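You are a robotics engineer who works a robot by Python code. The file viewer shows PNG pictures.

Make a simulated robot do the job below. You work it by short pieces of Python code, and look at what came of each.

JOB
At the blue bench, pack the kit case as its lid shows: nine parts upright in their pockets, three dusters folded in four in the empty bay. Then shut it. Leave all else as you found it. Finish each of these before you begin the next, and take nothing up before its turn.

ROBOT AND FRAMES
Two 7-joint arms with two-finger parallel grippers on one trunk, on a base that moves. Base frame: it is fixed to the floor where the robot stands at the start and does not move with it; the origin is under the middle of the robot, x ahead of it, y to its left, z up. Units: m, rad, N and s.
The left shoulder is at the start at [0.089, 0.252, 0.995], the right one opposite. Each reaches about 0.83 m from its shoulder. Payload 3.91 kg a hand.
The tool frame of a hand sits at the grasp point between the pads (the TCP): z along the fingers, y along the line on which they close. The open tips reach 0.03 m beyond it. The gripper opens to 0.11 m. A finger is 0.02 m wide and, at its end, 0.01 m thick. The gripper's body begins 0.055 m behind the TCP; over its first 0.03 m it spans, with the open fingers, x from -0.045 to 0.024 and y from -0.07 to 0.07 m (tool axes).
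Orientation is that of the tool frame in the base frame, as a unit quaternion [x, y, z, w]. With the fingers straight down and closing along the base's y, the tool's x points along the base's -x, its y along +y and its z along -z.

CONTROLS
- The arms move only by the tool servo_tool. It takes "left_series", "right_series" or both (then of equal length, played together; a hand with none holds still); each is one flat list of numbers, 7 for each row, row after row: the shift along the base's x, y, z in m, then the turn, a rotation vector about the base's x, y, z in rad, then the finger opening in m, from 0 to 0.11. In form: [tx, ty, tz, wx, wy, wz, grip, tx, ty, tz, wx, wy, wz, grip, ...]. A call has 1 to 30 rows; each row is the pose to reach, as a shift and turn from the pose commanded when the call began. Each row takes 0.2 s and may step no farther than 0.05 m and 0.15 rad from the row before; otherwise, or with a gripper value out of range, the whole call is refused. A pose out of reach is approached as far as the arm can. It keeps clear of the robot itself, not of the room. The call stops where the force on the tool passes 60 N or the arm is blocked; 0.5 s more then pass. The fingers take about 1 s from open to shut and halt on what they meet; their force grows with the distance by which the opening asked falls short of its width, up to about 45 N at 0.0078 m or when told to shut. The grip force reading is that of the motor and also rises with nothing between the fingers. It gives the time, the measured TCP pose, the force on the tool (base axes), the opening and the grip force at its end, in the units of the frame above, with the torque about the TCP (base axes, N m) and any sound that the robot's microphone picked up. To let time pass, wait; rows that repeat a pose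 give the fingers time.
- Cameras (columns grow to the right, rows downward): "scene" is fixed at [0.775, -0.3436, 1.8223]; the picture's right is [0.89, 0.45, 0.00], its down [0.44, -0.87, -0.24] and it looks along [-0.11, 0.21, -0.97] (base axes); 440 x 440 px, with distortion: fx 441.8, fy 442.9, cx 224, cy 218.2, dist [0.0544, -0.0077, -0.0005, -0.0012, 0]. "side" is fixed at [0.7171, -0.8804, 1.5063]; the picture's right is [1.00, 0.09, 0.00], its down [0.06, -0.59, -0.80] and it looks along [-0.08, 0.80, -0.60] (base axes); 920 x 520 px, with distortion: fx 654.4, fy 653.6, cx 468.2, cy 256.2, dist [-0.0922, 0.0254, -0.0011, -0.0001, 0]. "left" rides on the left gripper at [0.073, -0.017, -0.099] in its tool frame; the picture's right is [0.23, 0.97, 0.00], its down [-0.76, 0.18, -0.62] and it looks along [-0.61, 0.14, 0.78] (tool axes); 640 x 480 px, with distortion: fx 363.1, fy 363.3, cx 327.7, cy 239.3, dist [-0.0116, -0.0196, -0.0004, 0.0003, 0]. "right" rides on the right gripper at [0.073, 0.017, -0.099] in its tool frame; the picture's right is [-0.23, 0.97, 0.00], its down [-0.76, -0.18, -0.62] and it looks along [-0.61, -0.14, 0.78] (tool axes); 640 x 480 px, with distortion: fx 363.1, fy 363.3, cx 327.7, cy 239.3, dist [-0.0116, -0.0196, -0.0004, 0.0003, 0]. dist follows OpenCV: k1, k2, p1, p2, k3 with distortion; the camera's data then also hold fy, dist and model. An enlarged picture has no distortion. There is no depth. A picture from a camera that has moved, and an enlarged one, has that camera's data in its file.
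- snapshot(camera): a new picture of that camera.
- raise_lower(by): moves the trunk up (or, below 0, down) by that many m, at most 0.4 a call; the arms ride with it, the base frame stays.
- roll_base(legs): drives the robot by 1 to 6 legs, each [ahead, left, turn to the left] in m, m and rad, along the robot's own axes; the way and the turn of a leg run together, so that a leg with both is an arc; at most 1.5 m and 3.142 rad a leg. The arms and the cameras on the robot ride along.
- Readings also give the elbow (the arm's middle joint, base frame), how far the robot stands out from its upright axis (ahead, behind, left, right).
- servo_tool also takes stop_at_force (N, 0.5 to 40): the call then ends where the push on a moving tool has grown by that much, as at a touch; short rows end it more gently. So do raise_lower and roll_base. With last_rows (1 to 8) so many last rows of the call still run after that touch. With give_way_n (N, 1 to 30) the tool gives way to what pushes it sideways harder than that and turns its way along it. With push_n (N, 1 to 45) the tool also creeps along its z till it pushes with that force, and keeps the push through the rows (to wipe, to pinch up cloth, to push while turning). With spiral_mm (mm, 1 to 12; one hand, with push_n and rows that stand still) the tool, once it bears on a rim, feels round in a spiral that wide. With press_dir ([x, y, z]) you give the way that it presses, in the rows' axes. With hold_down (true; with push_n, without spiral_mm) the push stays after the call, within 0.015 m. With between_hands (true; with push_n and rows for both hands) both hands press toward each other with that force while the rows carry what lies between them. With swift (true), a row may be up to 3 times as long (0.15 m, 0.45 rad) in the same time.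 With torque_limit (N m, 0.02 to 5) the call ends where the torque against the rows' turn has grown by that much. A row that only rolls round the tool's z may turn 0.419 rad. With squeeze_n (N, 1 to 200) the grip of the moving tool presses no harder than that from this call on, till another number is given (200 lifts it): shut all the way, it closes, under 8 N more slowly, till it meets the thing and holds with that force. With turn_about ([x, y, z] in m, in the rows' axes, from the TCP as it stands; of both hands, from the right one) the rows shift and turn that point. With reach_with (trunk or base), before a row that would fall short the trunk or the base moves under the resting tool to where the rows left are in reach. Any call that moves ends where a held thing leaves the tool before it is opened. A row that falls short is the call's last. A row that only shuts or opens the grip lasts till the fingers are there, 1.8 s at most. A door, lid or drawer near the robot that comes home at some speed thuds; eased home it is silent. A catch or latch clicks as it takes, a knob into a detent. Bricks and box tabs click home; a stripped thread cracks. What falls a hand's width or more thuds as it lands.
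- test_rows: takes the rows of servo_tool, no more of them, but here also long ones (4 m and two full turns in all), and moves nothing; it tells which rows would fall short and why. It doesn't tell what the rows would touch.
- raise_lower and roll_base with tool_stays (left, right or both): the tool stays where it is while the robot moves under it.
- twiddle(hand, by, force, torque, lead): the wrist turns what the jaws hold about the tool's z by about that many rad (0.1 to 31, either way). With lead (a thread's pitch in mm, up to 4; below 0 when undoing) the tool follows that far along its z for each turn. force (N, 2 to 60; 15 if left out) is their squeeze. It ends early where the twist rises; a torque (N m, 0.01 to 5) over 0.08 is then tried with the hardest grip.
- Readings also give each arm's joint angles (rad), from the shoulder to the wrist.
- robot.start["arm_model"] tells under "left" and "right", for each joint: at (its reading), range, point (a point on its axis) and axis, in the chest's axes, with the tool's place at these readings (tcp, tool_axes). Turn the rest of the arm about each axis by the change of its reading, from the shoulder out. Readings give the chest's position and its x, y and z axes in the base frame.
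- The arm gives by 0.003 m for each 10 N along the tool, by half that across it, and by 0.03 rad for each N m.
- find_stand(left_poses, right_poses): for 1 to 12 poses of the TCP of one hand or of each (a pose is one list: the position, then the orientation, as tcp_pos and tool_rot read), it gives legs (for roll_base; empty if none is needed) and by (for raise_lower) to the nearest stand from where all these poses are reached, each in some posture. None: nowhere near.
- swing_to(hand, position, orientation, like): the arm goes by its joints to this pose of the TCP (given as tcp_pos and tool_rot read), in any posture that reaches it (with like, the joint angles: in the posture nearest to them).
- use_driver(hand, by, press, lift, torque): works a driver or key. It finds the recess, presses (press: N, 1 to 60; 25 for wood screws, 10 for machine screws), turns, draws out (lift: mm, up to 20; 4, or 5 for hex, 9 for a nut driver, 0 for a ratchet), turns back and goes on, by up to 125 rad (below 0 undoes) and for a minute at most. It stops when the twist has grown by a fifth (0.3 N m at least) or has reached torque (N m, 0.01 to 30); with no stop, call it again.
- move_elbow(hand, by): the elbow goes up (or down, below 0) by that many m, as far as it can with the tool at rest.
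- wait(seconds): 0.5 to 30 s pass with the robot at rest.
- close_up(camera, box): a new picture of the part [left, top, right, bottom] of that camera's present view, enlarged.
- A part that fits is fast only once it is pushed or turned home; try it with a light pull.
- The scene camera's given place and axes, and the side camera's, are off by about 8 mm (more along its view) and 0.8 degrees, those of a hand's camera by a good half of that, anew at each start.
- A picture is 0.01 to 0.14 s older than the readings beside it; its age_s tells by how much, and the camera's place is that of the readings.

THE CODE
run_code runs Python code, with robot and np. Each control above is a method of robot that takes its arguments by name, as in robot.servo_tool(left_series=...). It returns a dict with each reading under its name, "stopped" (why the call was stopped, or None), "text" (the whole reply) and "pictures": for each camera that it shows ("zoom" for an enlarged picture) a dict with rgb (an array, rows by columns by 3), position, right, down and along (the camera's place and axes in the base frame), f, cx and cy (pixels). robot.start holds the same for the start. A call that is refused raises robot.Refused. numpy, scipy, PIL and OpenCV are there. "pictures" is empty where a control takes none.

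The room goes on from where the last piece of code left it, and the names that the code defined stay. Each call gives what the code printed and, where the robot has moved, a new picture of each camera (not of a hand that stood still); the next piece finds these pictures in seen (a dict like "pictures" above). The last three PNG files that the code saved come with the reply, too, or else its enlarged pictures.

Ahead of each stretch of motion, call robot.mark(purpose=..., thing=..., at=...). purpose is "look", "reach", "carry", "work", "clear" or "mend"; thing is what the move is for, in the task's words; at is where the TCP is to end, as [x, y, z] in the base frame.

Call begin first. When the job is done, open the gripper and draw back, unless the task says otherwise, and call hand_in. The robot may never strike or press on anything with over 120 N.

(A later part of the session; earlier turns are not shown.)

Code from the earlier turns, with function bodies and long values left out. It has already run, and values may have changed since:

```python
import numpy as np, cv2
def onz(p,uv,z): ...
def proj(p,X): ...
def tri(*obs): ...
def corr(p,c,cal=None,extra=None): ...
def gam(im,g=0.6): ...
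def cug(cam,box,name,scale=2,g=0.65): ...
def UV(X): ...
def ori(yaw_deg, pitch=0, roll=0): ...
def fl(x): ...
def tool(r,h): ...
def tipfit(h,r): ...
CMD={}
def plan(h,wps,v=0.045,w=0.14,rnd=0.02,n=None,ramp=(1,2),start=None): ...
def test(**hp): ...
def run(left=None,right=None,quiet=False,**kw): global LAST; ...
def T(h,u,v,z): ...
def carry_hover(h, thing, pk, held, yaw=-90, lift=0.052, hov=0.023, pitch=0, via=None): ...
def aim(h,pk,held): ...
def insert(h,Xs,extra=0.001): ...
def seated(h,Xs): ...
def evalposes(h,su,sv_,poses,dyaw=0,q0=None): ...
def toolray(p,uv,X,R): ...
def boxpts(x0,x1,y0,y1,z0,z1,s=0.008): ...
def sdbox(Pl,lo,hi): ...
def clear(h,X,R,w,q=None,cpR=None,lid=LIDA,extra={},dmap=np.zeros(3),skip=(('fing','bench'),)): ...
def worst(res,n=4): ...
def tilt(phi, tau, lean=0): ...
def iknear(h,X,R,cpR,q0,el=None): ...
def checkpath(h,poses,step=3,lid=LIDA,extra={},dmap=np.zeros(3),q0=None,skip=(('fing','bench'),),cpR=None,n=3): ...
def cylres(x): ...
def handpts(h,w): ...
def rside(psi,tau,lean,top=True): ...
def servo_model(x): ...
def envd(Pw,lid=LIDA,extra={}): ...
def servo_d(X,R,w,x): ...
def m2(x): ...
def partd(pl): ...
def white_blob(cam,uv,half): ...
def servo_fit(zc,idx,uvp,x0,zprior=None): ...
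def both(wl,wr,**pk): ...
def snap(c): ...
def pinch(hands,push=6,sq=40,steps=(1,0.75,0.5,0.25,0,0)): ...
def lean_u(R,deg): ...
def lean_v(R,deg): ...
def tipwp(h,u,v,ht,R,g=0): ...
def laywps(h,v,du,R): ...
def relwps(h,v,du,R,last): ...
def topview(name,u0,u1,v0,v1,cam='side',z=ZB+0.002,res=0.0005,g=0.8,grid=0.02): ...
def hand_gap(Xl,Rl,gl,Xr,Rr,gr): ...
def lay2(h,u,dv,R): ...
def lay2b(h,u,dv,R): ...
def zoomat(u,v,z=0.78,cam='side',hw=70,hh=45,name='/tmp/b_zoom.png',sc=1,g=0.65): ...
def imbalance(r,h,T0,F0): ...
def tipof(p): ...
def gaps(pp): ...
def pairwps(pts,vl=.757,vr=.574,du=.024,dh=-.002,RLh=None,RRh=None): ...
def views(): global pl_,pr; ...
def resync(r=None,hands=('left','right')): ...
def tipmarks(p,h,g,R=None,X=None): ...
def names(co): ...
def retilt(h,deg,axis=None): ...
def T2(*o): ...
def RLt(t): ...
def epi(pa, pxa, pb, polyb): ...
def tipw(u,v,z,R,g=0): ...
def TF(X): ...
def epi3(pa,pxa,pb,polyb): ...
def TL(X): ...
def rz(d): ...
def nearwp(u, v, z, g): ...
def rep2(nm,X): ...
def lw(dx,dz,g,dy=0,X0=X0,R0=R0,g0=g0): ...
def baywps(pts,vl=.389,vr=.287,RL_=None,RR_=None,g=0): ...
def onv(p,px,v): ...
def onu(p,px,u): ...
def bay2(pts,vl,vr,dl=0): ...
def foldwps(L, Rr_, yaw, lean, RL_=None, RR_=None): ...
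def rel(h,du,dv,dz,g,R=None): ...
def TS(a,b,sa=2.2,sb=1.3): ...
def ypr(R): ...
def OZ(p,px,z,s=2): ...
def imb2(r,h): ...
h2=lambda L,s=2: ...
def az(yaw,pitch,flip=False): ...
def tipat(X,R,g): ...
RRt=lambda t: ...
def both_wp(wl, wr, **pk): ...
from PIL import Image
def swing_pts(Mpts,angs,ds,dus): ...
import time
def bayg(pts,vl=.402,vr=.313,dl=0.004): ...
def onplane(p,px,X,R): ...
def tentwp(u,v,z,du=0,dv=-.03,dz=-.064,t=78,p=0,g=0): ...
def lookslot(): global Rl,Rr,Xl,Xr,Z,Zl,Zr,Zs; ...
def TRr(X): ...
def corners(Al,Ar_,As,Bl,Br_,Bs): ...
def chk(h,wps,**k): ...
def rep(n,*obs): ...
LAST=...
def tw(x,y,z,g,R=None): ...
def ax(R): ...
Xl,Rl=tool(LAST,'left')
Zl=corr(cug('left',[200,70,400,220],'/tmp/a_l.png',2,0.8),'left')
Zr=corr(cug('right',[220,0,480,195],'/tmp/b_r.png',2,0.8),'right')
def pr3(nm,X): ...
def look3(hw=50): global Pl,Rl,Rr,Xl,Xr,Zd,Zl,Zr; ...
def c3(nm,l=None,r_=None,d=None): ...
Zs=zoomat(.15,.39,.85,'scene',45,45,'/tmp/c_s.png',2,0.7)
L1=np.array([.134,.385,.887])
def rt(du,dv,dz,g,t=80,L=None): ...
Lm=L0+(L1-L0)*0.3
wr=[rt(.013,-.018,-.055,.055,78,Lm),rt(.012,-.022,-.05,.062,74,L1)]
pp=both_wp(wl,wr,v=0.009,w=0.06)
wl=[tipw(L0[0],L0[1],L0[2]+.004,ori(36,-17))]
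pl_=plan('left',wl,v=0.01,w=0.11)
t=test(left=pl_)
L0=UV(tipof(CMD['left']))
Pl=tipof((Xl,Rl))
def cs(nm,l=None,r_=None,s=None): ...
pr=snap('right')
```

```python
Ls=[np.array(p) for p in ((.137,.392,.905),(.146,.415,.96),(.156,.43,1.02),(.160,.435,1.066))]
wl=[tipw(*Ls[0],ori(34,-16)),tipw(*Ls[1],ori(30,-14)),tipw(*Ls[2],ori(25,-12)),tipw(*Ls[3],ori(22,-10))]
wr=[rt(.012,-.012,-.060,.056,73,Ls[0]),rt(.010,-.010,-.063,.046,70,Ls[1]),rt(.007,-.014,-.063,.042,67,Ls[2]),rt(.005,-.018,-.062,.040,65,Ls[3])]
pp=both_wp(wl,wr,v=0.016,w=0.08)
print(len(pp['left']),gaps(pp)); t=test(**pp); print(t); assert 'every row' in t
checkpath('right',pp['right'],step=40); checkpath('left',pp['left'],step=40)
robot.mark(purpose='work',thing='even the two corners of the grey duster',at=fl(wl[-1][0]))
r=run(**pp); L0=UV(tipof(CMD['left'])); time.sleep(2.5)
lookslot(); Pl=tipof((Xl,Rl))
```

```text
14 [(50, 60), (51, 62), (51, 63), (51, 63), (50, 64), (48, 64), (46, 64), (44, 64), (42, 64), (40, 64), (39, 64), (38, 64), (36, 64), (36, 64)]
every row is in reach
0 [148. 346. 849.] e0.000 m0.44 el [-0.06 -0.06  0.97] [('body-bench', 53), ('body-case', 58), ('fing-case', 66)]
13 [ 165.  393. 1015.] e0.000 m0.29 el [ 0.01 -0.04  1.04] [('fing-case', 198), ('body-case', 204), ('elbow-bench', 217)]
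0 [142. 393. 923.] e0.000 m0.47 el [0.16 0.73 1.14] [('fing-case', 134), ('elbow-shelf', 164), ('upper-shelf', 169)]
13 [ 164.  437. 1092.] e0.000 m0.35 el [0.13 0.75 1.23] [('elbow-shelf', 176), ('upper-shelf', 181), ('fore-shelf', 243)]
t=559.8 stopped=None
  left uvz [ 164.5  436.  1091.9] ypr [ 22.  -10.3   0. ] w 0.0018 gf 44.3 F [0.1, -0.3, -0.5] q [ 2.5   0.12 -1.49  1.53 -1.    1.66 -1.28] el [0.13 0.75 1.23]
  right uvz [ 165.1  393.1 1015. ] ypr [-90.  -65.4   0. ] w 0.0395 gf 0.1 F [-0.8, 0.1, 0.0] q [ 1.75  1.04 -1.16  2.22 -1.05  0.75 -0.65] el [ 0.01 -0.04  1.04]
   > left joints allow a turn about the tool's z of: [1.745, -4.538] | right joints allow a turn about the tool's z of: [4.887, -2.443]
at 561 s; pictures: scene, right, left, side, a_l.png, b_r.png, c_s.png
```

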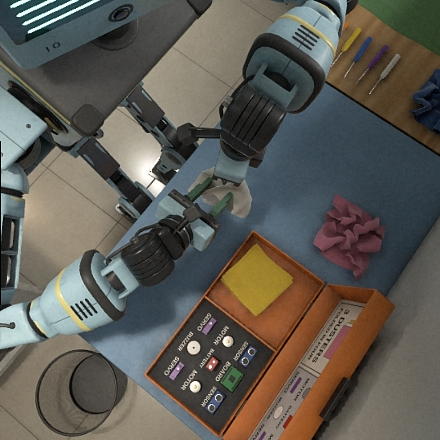

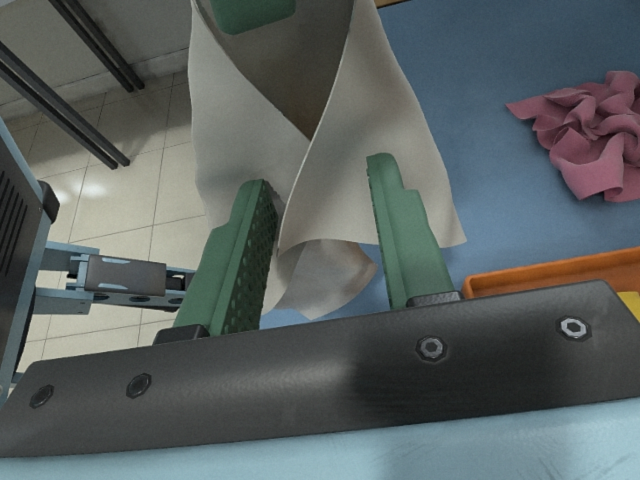

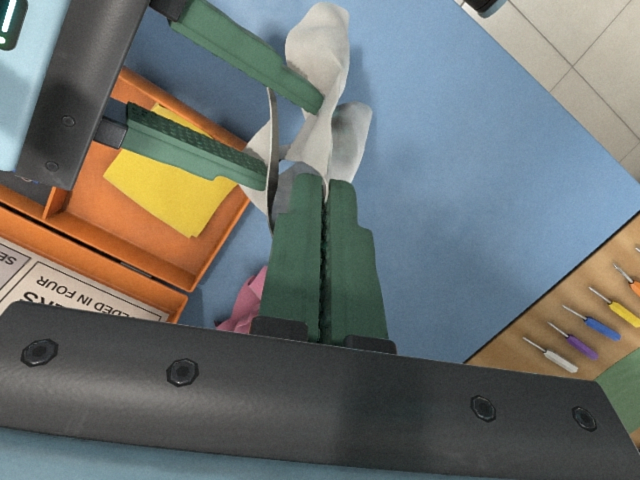

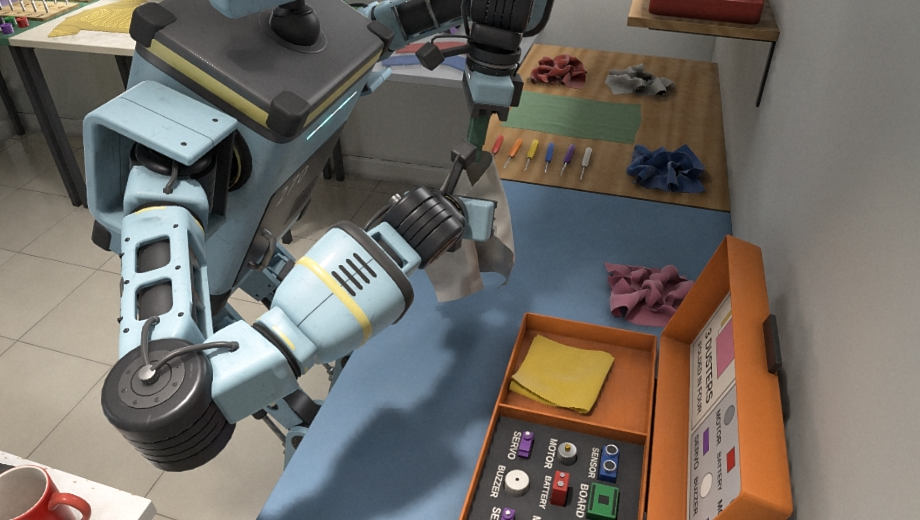

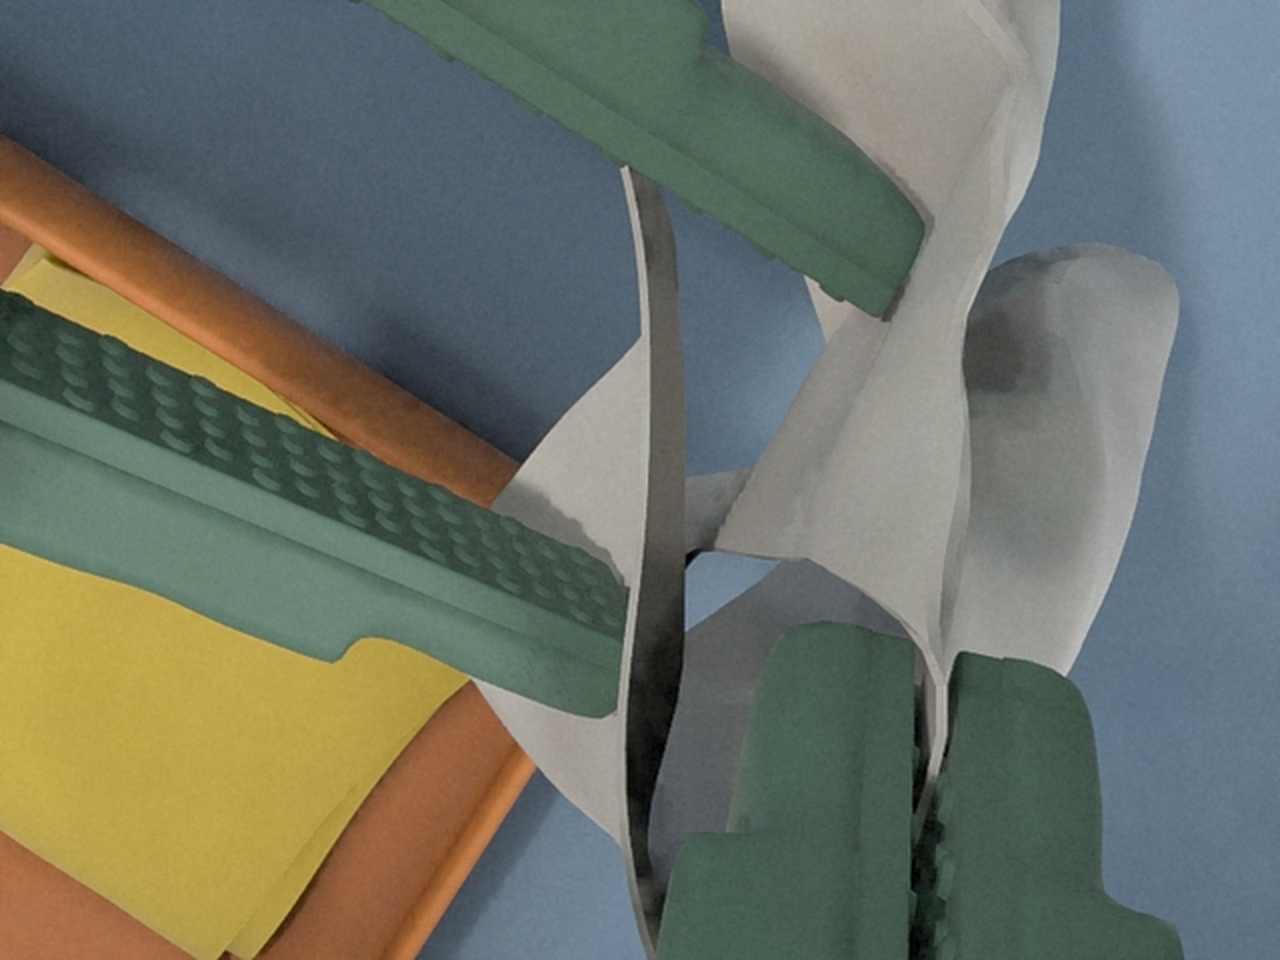

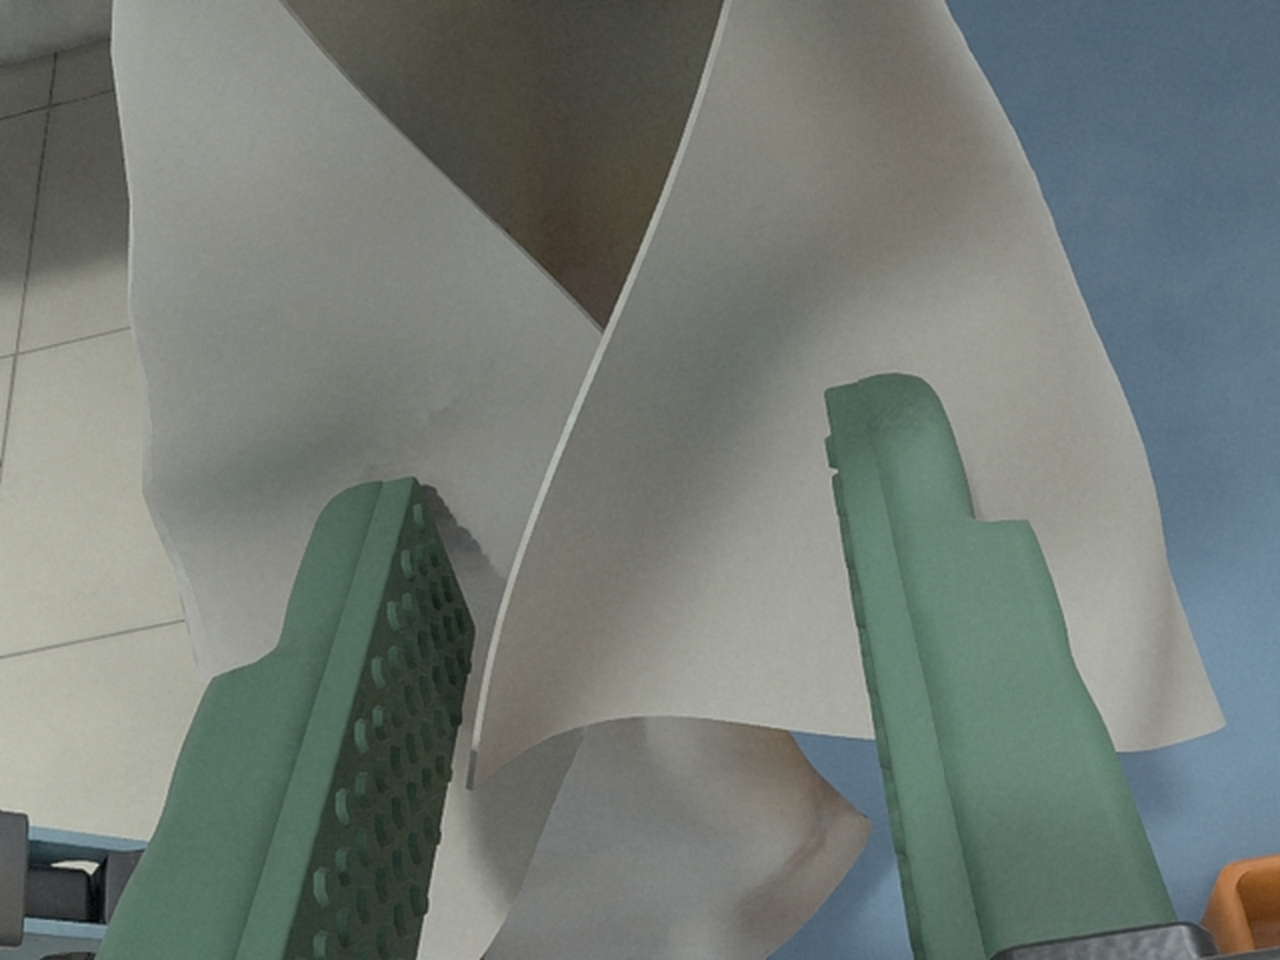

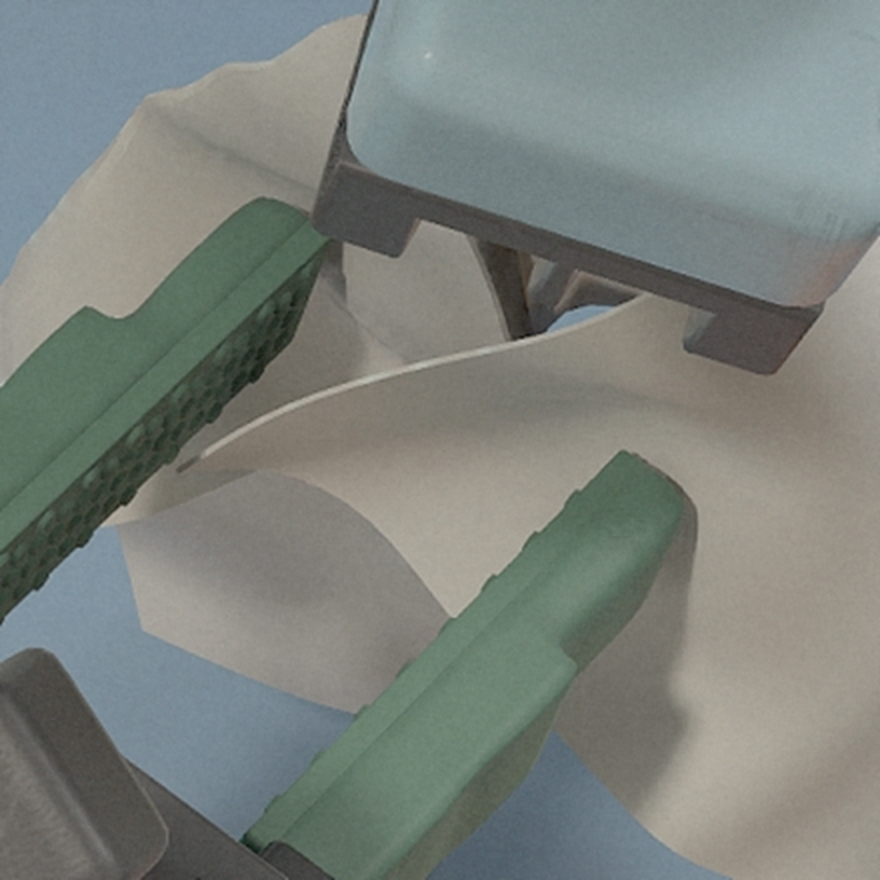

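```python
for ln in (20,30,45):
  for yw in (0,15):
    R_=lean_v(ori(yw,-6),ln)
    w=tipw(.165,.41,.90,R_)
    print(ln,yw,test(left=[list(w)])[:120], [ (t_,int(1000*hand_gap(*w,*tipw(.168,.41+dv,.90+dz,RRt(t_),.04))[0])) for t_,dv,dz in ((80,-.005,-.05),(85,-.02,-.068),(80,-.02,-.068))])
    checkpath('left',plan('left',[w]),step=100)
```

```text
20 0 left hand would fall short: row 1 (row 1: the arm would meet the other arm; short by 0.056 m and 0.175 rad; the last pos [(80, 21), (85, 54), (80, 42)]
0 [ 165.  431. 1063.] e0.000 m0.33 el [0.14 0.73 1.21] [('elbow-shelf', 180), ('upper-shelf', 185), ('fing-case', 243)]
4 [168. 401. 925.] e0.000 m0.19 el [0.14 0.64 1.15] [('fing-case', 117), ('body-case', 161), ('body-bench', 190)]
20 15 left hand would fall short: row 1 (row 1: the arm would meet the other arm; short by 0.052 m and 0.122 rad; the last pos [(80, 20), (85, 54), (80, 41)]
0 [ 165.  431. 1063.] e0.000 m0.35 el [0.14 0.73 1.22] [('elbow-shelf', 180), ('upper-shelf', 185), ('fing-case', 243)]
4 [168. 402. 925.] e0.000 m0.20 el [0.14 0.64 1.16] [('fing-case', 116), ('body-case', 161), ('body-bench', 194)]
30 0 left hand would fall short: row 1 (row 1: the arm would meet the other arm; short by 0.077 m and 0.297 rad; no clear pos [(80, 2), (85, 39), (80, 25)]
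0 [ 165.  431. 1069.] e0.000 m0.32 el [0.14 0.73 1.22] [('elbow-shelf', 182), ('upper-shelf', 187), ('fing-case', 248)]
5 [168. 397. 923.] e0.000 m0.06 el [0.13 0.6  1.15] [('fing-case', 116), ('body-case', 147), ('body-bench', 175)]
30 15 left hand would fall short: row 1 (row 1: the arm would meet the other arm; short by 0.075 m and 0.244 rad; no clear pos [(80, 2), (85, 38), (80, 25)]
0 [ 165.  431. 1069.] e0.000 m0.33 el [0.14 0.73 1.22] [('elbow-shelf', 182), ('upper-shelf', 187), ('fing-case', 248)]
5 [168. 398. 923.] e0.000 m0.08 el [0.13 0.6  1.15] [('fing-case', 115), ('body-case', 149), ('body-bench', 179)]
45 0 left hand would fall short: row 1 (row 1: the arm would meet the other arm; short by 0.097 m and 0.471 rad; no clear pos [(80, 0), (85, 9), (80, 2)]
0 [ 165.  432. 1075.] e0.000 m0.31 el [0.14 0.73 1.22] [('elbow-shelf', 183), ('upper-shelf', 188), ('fing-case', 254)]
7 [168. 392. 918.] e0.053 m0.00 el [0.12 0.58 1.14] [('fing-case', 114), ('body-case', 125), ('body-bench', 151)]
45 15 left hand would fall short: row 1 (row 1: the arm would meet the other arm; short by 0.097 m and 0.436 rad; no clear pos [(80, 1), (85, 9), (80, 1)]
0 [ 165.  432. 1072.] e0.000 m0.31 el [0.14 0.73 1.22] [('elbow-shelf', 185), ('upper-shelf', 190), ('fing-case', 251)]
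6 [168. 392. 919.] e0.044 m0.00 el [0.12 0.58 1.13] [('fing-case', 114), ('body-case', 127), ('body-bench', 153)]
at 561 s; pictures: scene, side
```

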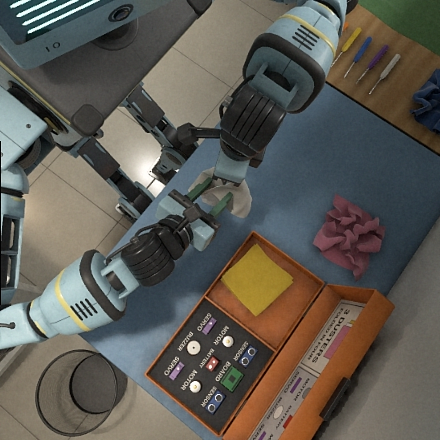

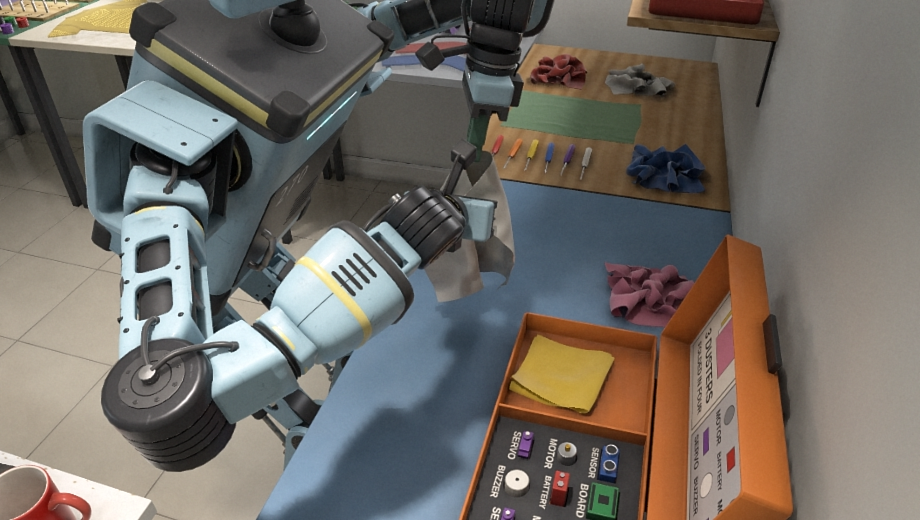

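```python
wl=[tipw(.162,.52,1.068,ori(18,-8)),tipw(.162,.585,1.058,ori(16,-7)),tipw(.162,.587,1.022,lean_v(ori(15,-7),4)),tipw(.164,.525,.96,lean_v(ori(15,-7),14)),tipw(.168,.43,.908,lean_v(ori(15,-7),23)),tipw(.170,.405,.900,lean_v(ori(15,-7),24))]
wr=[tipw(.165,.41,1.0,RRt(67),.06),tipw(.165,.405,.985,RRt(69),.08),tipw(.166,.40,.96,RRt(72),.10),tipw(.168,.38,.915,RRt(76),.108),tipw(.172,.335,.868,RRt(80),.108),tipw(.175,.33,.858,RRt(80),.108)]
pp=both_wp(wl,wr,v=0.02,w=0.12)
print(len(pp['left']),gaps(pp)[::2]); t=test(**pp); print(t); assert 'every row' in t
checkpath('right',pp['right'],step=40); checkpath('left',pp['left'],step=40)
robot.mark(purpose='mend',thing='uneven corners of the grey duster',at=fl(wl[-1][0]))
r=run(**pp); L0=UV(tipof(CMD['left'])); time.sleep(1)
pl=snap('left'); pr=snap('right')
for c,p in (('left',pl),('right',pr)):
    Image.fromarray(gam(p['rgb'],0.8)).resize((1280,960),Image.LANCZOS).save('/tmp/a_%s.png'%c)
Zd=zoomat(.17,.44,.85,'side',60,45,'/tmp/c_d.png',1.3,0.7)
```

```text
22 [(50, 70), (84, 100), (121, 137), (161, 176), (181, 195), (169, 183), (145, 163), (124, 145), (108, 127), (95, 110), (77, 91)]
every row is in reach
0 [ 165.  392. 1014.] e0.000 m0.29 el [ 0.01 -0.04  1.04] [('fing-case', 197), ('body-case', 203), ('elbow-bench', 215)]
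21 [175. 304. 863.] e0.000 m0.59 el [-0.07 -0.06  0.96] [('fing-case', 45), ('body-case', 48), ('body-bench', 59)]
0 [ 164.  450. 1092.] e0.000 m0.34 el [0.13 0.76 1.23] [('elbow-shelf', 168), ('upper-shelf', 173), ('fore-shelf', 233)]
21 [173. 395. 924.] e0.000 m0.14 el [0.14 0.62 1.15] [('fing-case', 113), ('body-case', 155), ('body-bench', 188)]
t=566.0 stopped=None
  left uvz [173.7 394.9 924.4] ypr [16.7 -0.2 22.9] w 0.0018 gf 45.0 F [1.6, -0.5, -1.7] q [ 2.2  -0.24 -1.67  1.26 -1.35  1.88 -1.35] el [0.14 0.63 1.12]
  right uvz [175.  303.9 862.5] ypr [-90.2 -80.   -0. ] w 0.1067 gf 0.0 F [-0.6, -0.1, -0.2] q [ 1.1   1.13 -0.97  1.92 -0.55  0.84 -1.66] el [-0.07 -0.06  0.96]
   > left joints allow a turn about the tool's z of: [1.571, 0.0] | right joints allow a turn about the tool's z of: [5.411, -1.745]
at 567 s; pictures: scene, right, left, side, a_left.png, a_right.png, c_d.png
```

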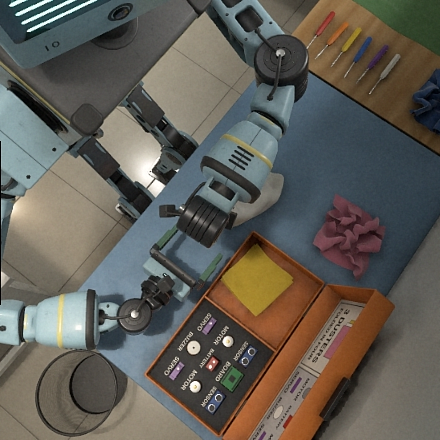

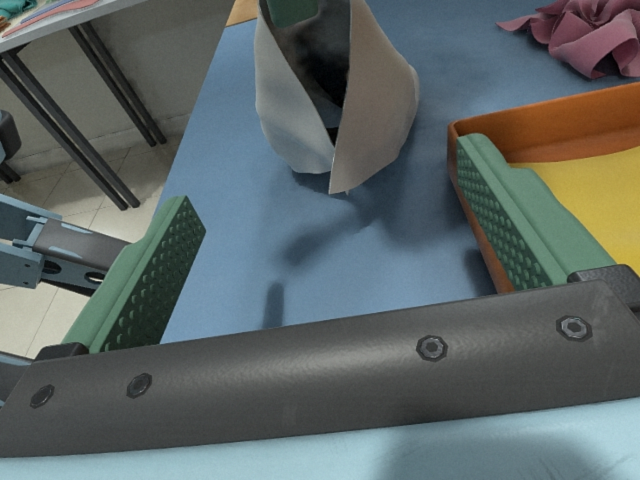

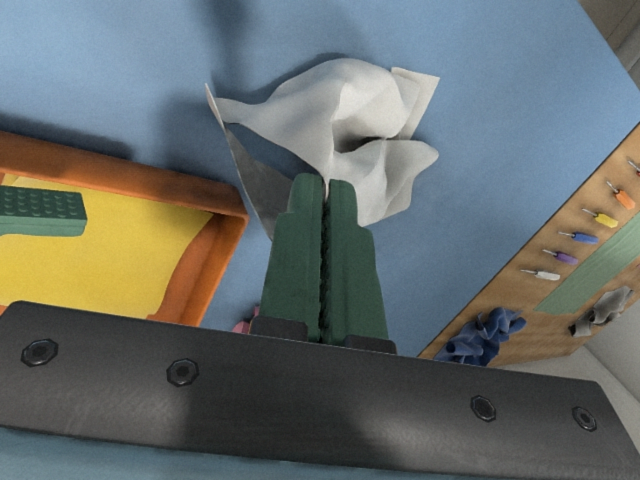

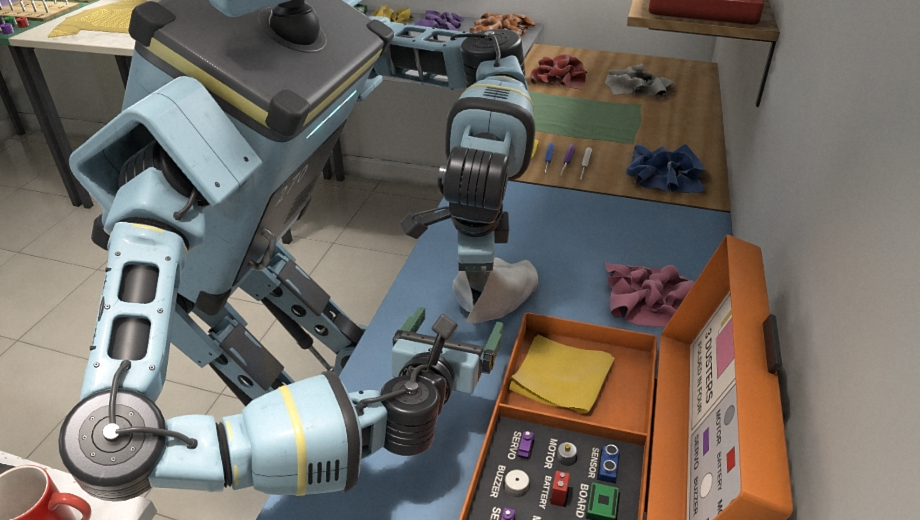

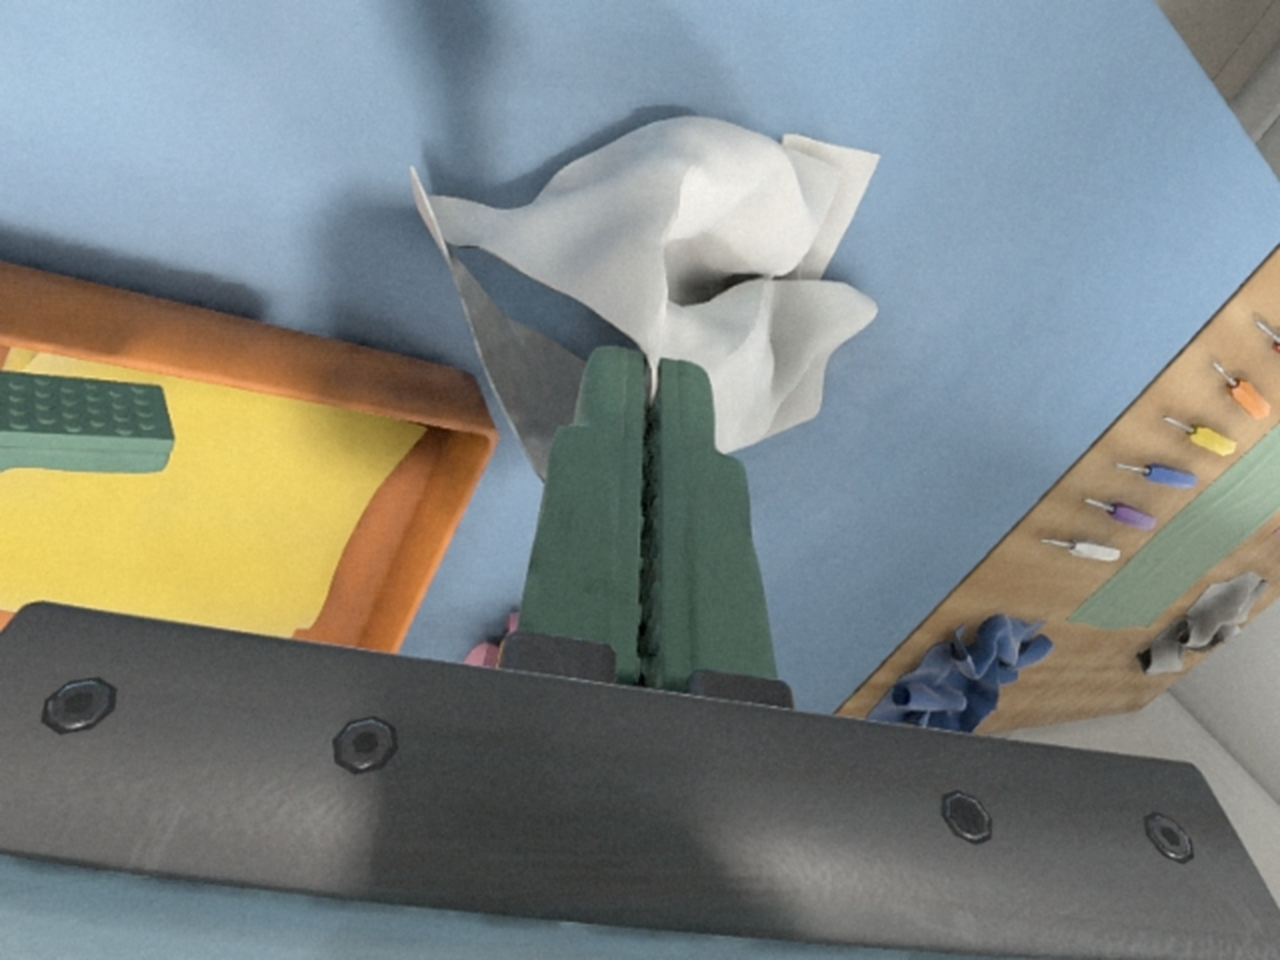

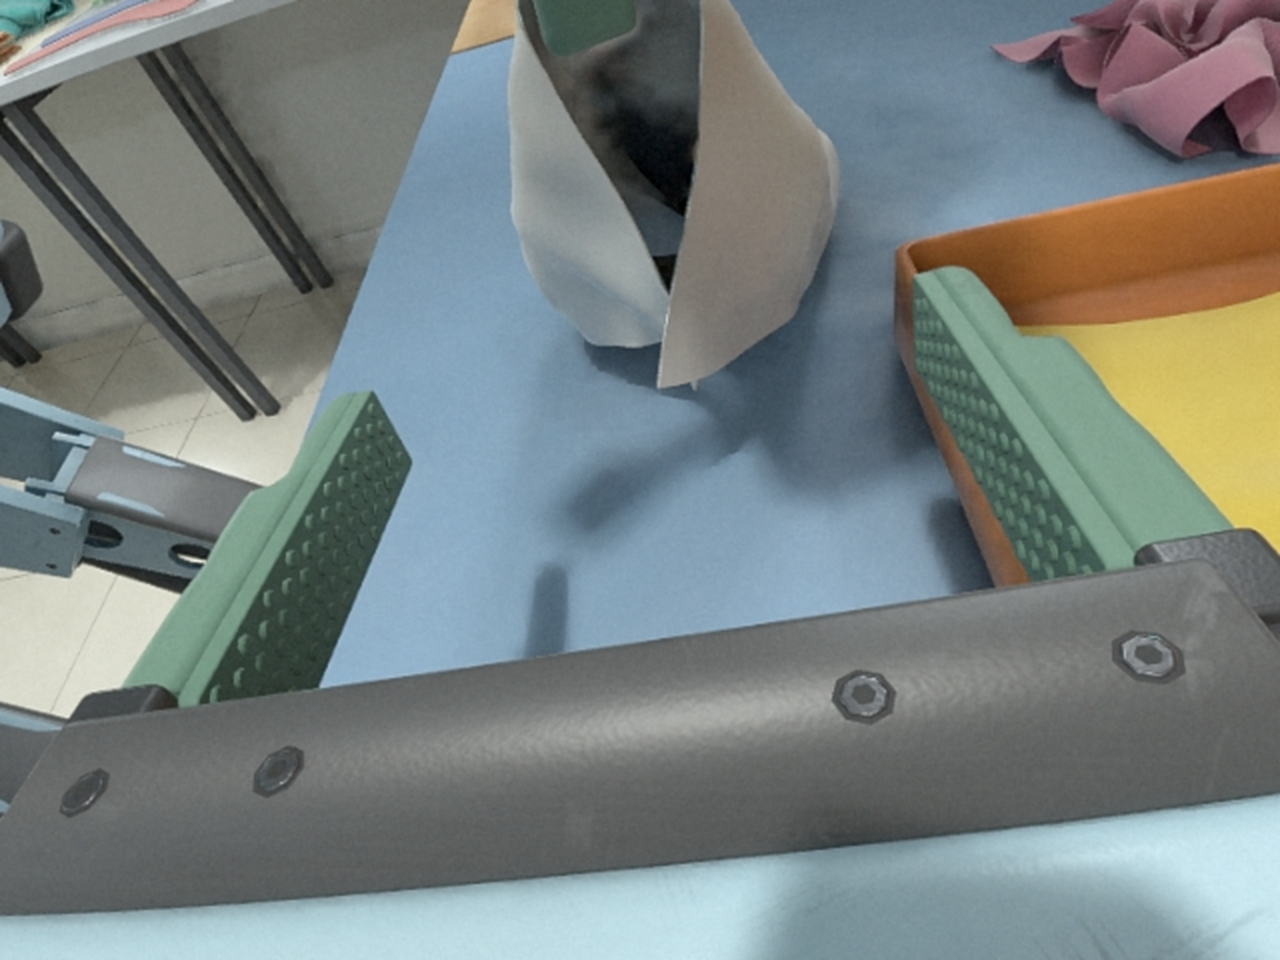

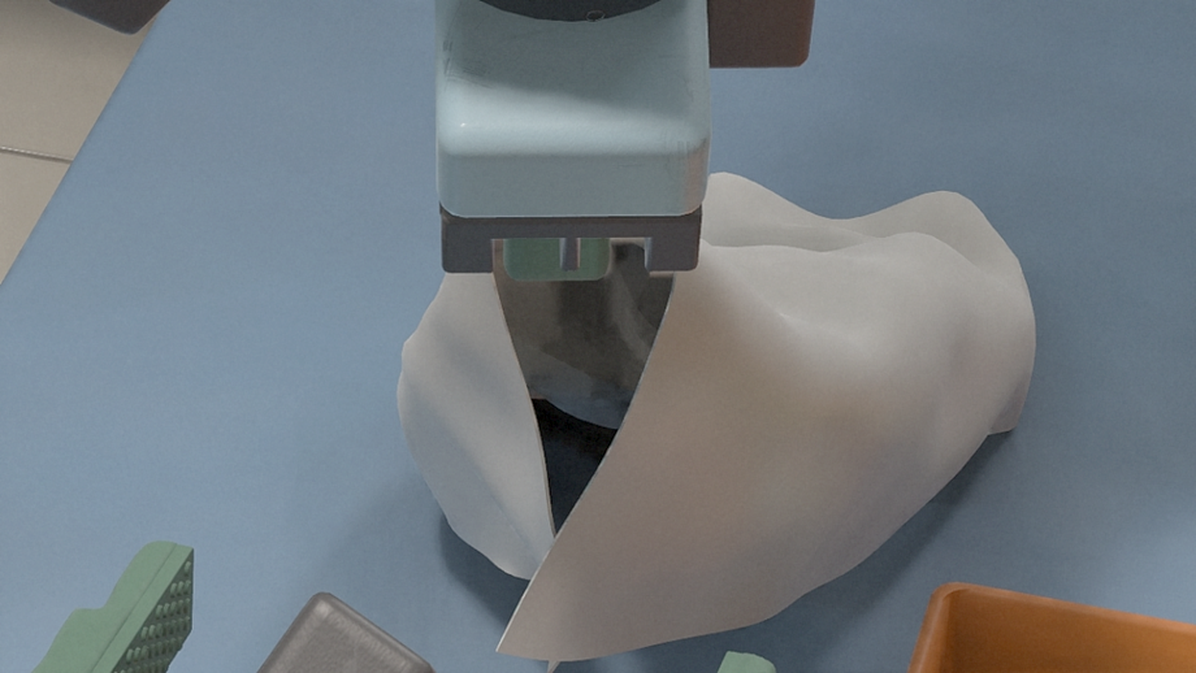

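```python
Xl,Rl=tool(LAST,'left'); Xr,Rr=tool(LAST,'right'); Pl=tipof((Xl,Rl))
Zl=corr(cug('left',[180,40,460,250],'/tmp/a_l.png',2,0.8),'left')
Zr=corr(cug('right',[200,0,480,210],'/tmp/b_r.png',2,0.8),'right')
Zd=zoomat(.175,.395,.845,'side',55,44,'/tmp/c_d.png',1.3,0.7)
```

```text
at 567 s; pictures: a_l.png, b_r.png, c_d.png
```

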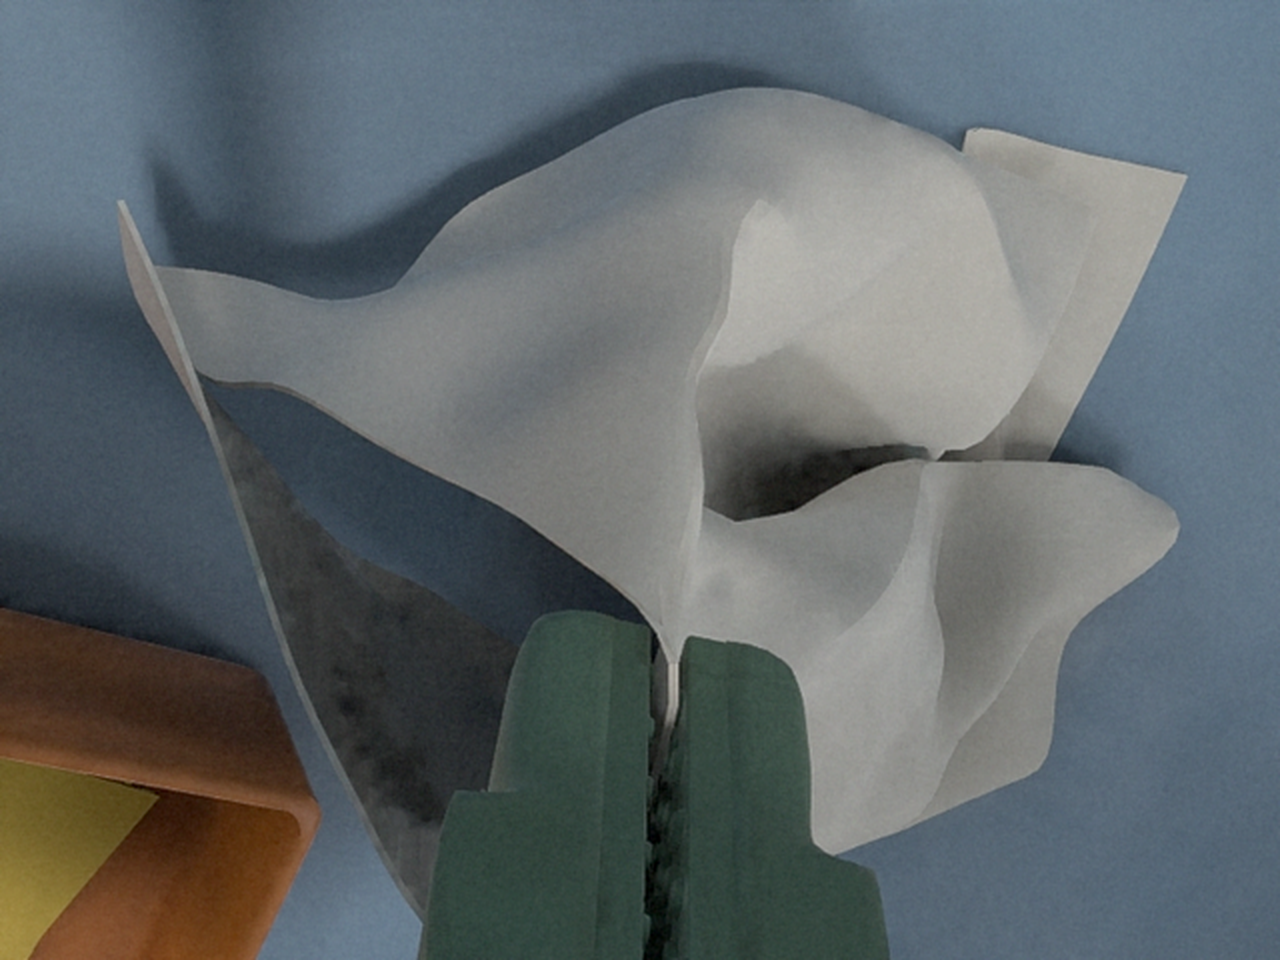

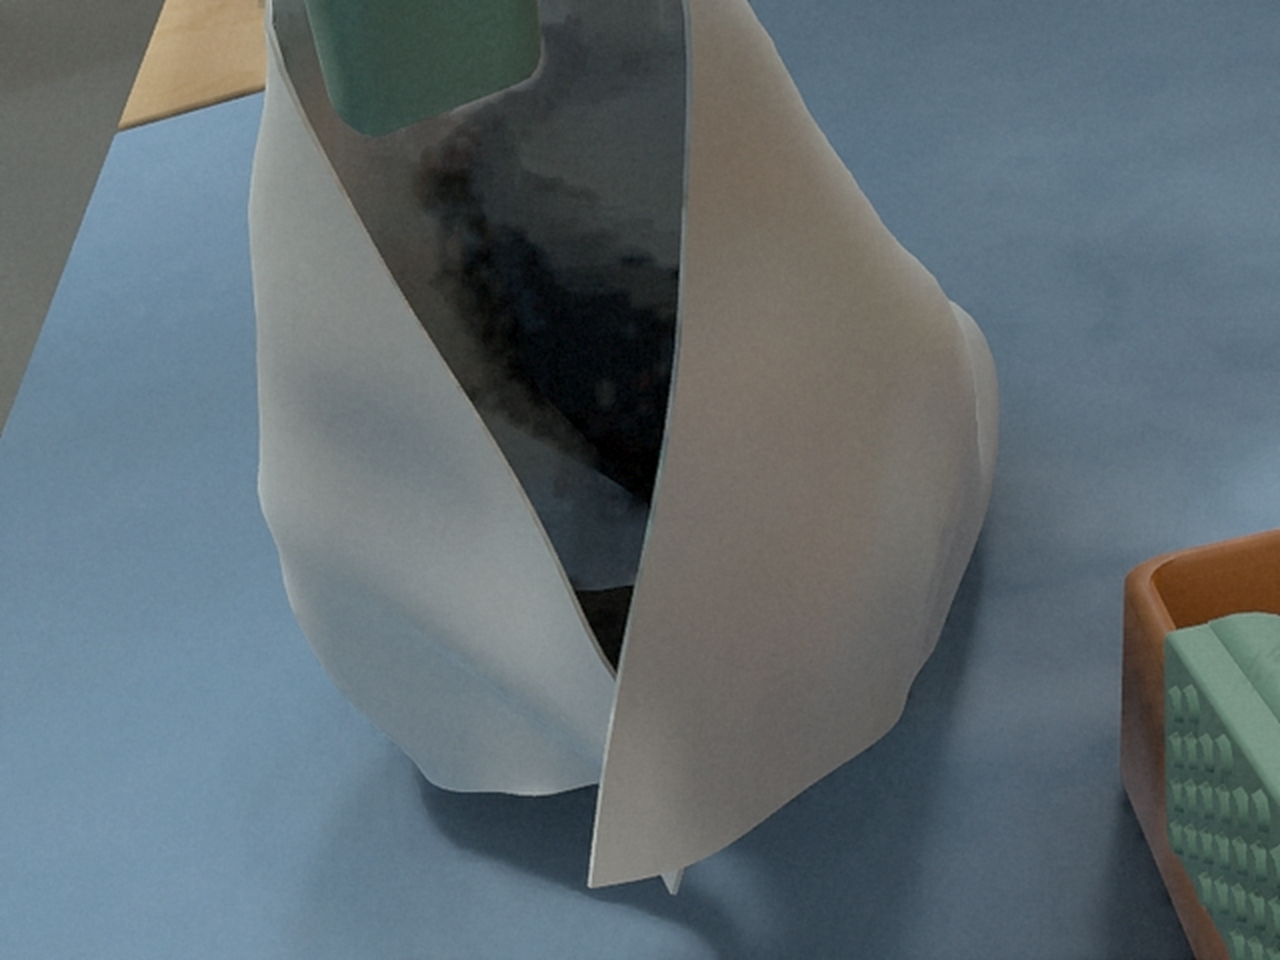

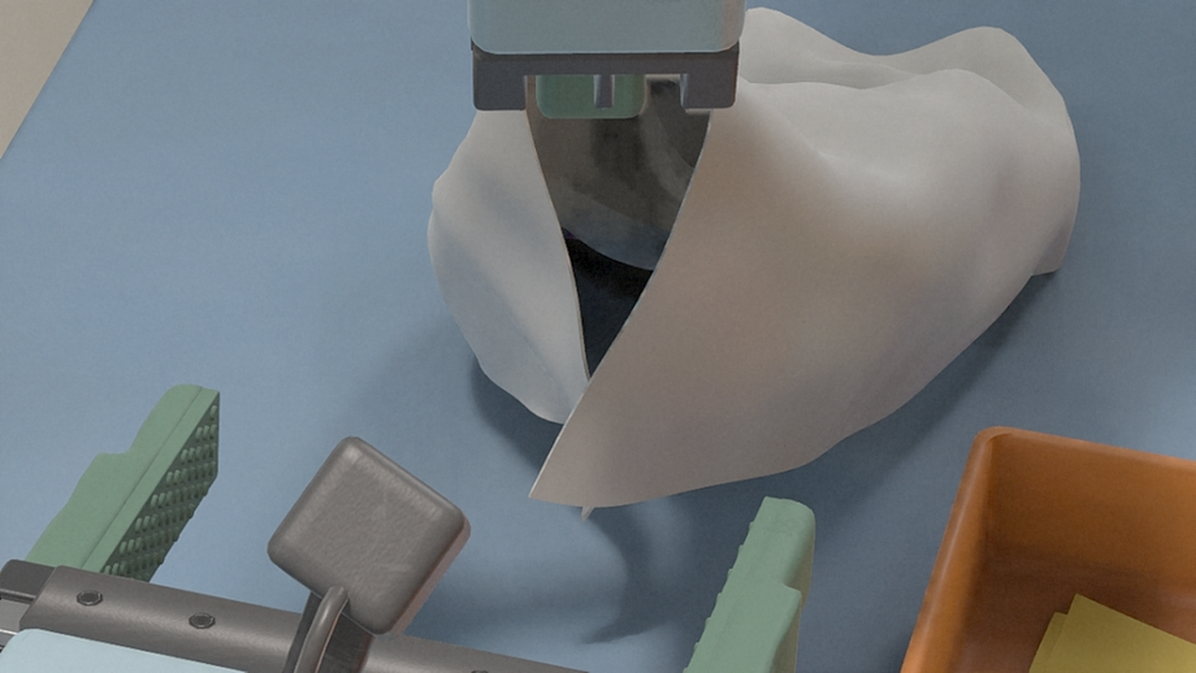

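```python
c3('B',l=(121,201),d=(530,495)); c3('B',l=(121,201),r_=(590,886)); c3('B',r_=(590,886),d=(530,495))
c3('A',r_=(674,893),d=(585,518)); c3('A',l=(135,268),r_=(674,893)); c3('A',l=(135,268),d=(585,518))
tA=h2([(270,20),(300,110),(360,220),(430,345),(500,450),(560,565),(615,680),(660,790)])
for p in h2([(640,610),(580,565),(490,500),(390,445),(290,392),(205,378)]): pr3('A top',epi3(Zl,p,Zr,tA))
tB=h2([(688,0),(686,200),(678,350),(655,500),(625,640),(603,760),(590,886)])
for p in h2([(420,915),(350,790),(290,670),(250,550),(210,420),(160,290)]): pr3('B top',epi3(Zl,p,Zr,tB))
c3('A hinge knee',l=(762,200),r_=(260,490)); c3('A knee',l=(762,200),d=(436,182))
c3('A side',l=(470,205),r_=(440,790))
for nm,px in (('near corner',(1187,176)),('nc2',(968,130)),('far',(1045,765))): print(nm,np.round((UV(onz(Zl,(px[0]/2,px[1]/2),.769))-UV(Pl))*1000))
```

```text
B rel left tip [ -4. -35. -79.] 86 in right [-29.2  -8.5  72.1] [0.0011, 0.0011]
B rel left tip [ -1. -33. -85.] 91 in right [-35.1  -6.   75. ] [0.0019, 0.0019]
B rel left tip [  2. -48. -68.] 83 in right [-20.7  -2.7  57.1] [0.0024, 0.0024]
A rel left tip [ 11. -42. -77.] 89 in right [-28.8   6.1  65. ] [0.002, 0.002]
A rel left tip [  8. -27. -95.] 99 in right [-43.3   3.4  82.8] [0.0019, 0.0019]
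A rel left tip [  6. -28. -89.] 93 in right [-37.8   0.9  80.1] [0.0014, 0.0014]
A top [-9. -3. -5.] 11
A top [ -6.  -3. -17.] 19
A top [  0.  -0. -43.] 43
A top [  5.  -5. -62.] 63
A top [  9. -11. -79.] 80
A top [ 10. -21. -78.] 82
B top [29. -7. -7.] 31
B top [ 25. -12. -21.] 35
B top [ 21. -17. -35.] 44
B top [ 15. -20. -48.] 54
B top [  9. -24. -62.] 68
B top [  3. -29. -78.] 84
A hinge knee rel left tip [-36.  17. -50.] 64 in right [  8.7 -40.7 117.9] [0.0017, 0.0017]
A knee rel left tip [-37.  13. -43.] 59 in right [ 14.1 -42.1 113. ] [0.0011, 0.0011]
A side rel left tip [-20.   3. -90.] 92 in right [-33.1 -24.4 111.1] [0.0029, 0.0029]
near corner [ -63.  141. -131.]
nc2 [ -52.   95. -131.]
far [  51.  203. -131.]
at 567 s; pictures: none, as the robot has not moved
```

```python
c3('B side',r_=(900,715),d=(805,463))
for ln in (24,18,12):
    w=tipw(*L0,lean_v(ori(15,-7),ln))
    print(ln,[(t_,dv,dz,int(1000*hand_gap(*w,*rt(.008,dv,dz,.04,t_))[0])) for t_,dv,dz in ((80,.015,-.052),(88,.015,-.052),(92,.015,-.052),(88,.015,-.06),(88,.008,-.06))])
for t_ in (88,92):
    p_=plan('right',[rt(.008,.015,-.055,.1,t_)]); checkpath('right',p_,step=100)
```

```text
B side rel left tip [ 44.   9. -99.] 109 in right [-41.1  39.1 119.4] [0.0014, 0.0014]
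24 [(80, 0.015, -0.052, 4), (88, 0.015, -0.052, 20), (92, 0.015, -0.052, 30), (88, 0.015, -0.06, 26), (88, 0.008, -0.06, 30)]
18 [(80, 0.015, -0.052, 10), (88, 0.015, -0.052, 30), (92, 0.015, -0.052, 40), (88, 0.015, -0.06, 36), (88, 0.008, -0.06, 41)]
12 [(80, 0.015, -0.052, 20), (88, 0.015, -0.052, 40), (92, 0.015, -0.052, 41), (88, 0.015, -0.06, 47), (88, 0.008, -0.06, 48)]
0 [176. 325. 859.] e0.000 m0.60 el [-0.06 -0.05  0.95] [('body-case', 41), ('fing-case', 42), ('body-bench', 53)]
3 [178. 394. 846.] e0.000 m0.64 el [-0.04 -0.01  0.91] [('body-case', 20), ('fing-case', 32), ('body-bench', 34)]
0 [176. 325. 858.] e0.000 m0.60 el [-0.06 -0.05  0.95] [('body-case', 39), ('fing-case', 42), ('body-bench', 52)]
3 [178. 394. 844.] e0.000 m0.67 el [-0.05 -0.    0.89] [('body-case', 14), ('wrist-bench', 20), ('fore-bench', 21)]
at 567 s; pictures: none, as the robot has not moved
```

```python
wr=[rt(.005,-.03,-.050,.108,85),rt(.005,.014,-.054,.106,87)]
pr_=plan('right',wr,v=0.018,w=0.1)+[list(rt(.006,.014,-.054,.088,87)),list(rt(.007,.014,-.054,.072,87)),list(rt(.008,.014,-.054,.058,87)),list(rt(.009,.014,-.054,.048,87))]
print(len(pr_),[int(1000*hand_gap(*CMD['left'],*p)[0]) for p in pr_])
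t=test(right=pr_); print(t); assert 'every row' in t
checkpath('right',pr_,step=3)
robot.mark(purpose='reach',thing='two corners of the grey duster',at=fl(pr_[-1][0]))
r=run(right=pr_); time.sleep(1)
def lookslot():
    global Xl,Rl,Xr,Rr,Zl,Zr,Zs,Pl
    Xl,Rl=tool(LAST,'left'); Xr,Rr=tool(LAST,'right'); Pl=tipof((Xl,Rl))
    p=snap('left'); q=proj(p,[Xr+Rr.apply([-0.01,0,0.0])])[0]
    b=[max(q[0]-130,0),max(q[1]-105,0)]; Zl=corr(cug('left',fl([b[0],b[1],b[0]+280,b[1]+210]),'/tmp/a_l.png',2,0.8),'left')
    Zr=corr(cug('right',[150,70,490,325],'/tmp/b_r.png',2,0.8),'right')
    t=UV(Xr+Rr.apply([0,0,0.0])); Zs=zoomat(*t,'scene',30,30,'/tmp/c_s.png',2,0.7)
lookslot()
```

```text
11 [65, 56, 47, 40, 29, 22, 19, 19, 19, 19, 20]
every row is in reach
0 [175. 314. 860.] e0.000 m0.60 el [-0.07 -0.05  0.96] [('fing-case', 43), ('body-case', 44), ('body-bench', 56)]
3 [175. 359. 851.] e0.000 m0.61 el [-0.05 -0.03  0.93] [('body-case', 30), ('fing-case', 36), ('body-bench', 42)]
6 [175. 393. 847.] e0.000 m0.61 el [-0.04 -0.01  0.91] [('body-case', 24), ('fing-case', 33), ('body-bench', 36)]
9 [178. 393. 847.] e0.000 m0.62 el [-0.04 -0.01  0.91] [('body-case', 23), ('body-bench', 36), ('wrist-case', 37)]
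10 [179. 393. 847.] e0.000 m0.63 el [-0.04 -0.01  0.91] [('body-case', 22), ('body-bench', 36), ('wrist-case', 36)]
t=570.2 stopped=None
  right uvz [179.4 392.3 847.6] ypr [-90.4 -87.1  -0.5] w 0.0476 gf 0.2 F [-0.9, -0.5, -0.2] q [ 1.1   0.9  -1.04  1.88 -0.58  0.72 -1.69] el [-0.04 -0.01  0.91]
   > right joints allow a turn about the tool's z of: [5.76, -1.745]
at 571 s; pictures: scene, right, side, a_l.png, b_r.png, c_s.png
```

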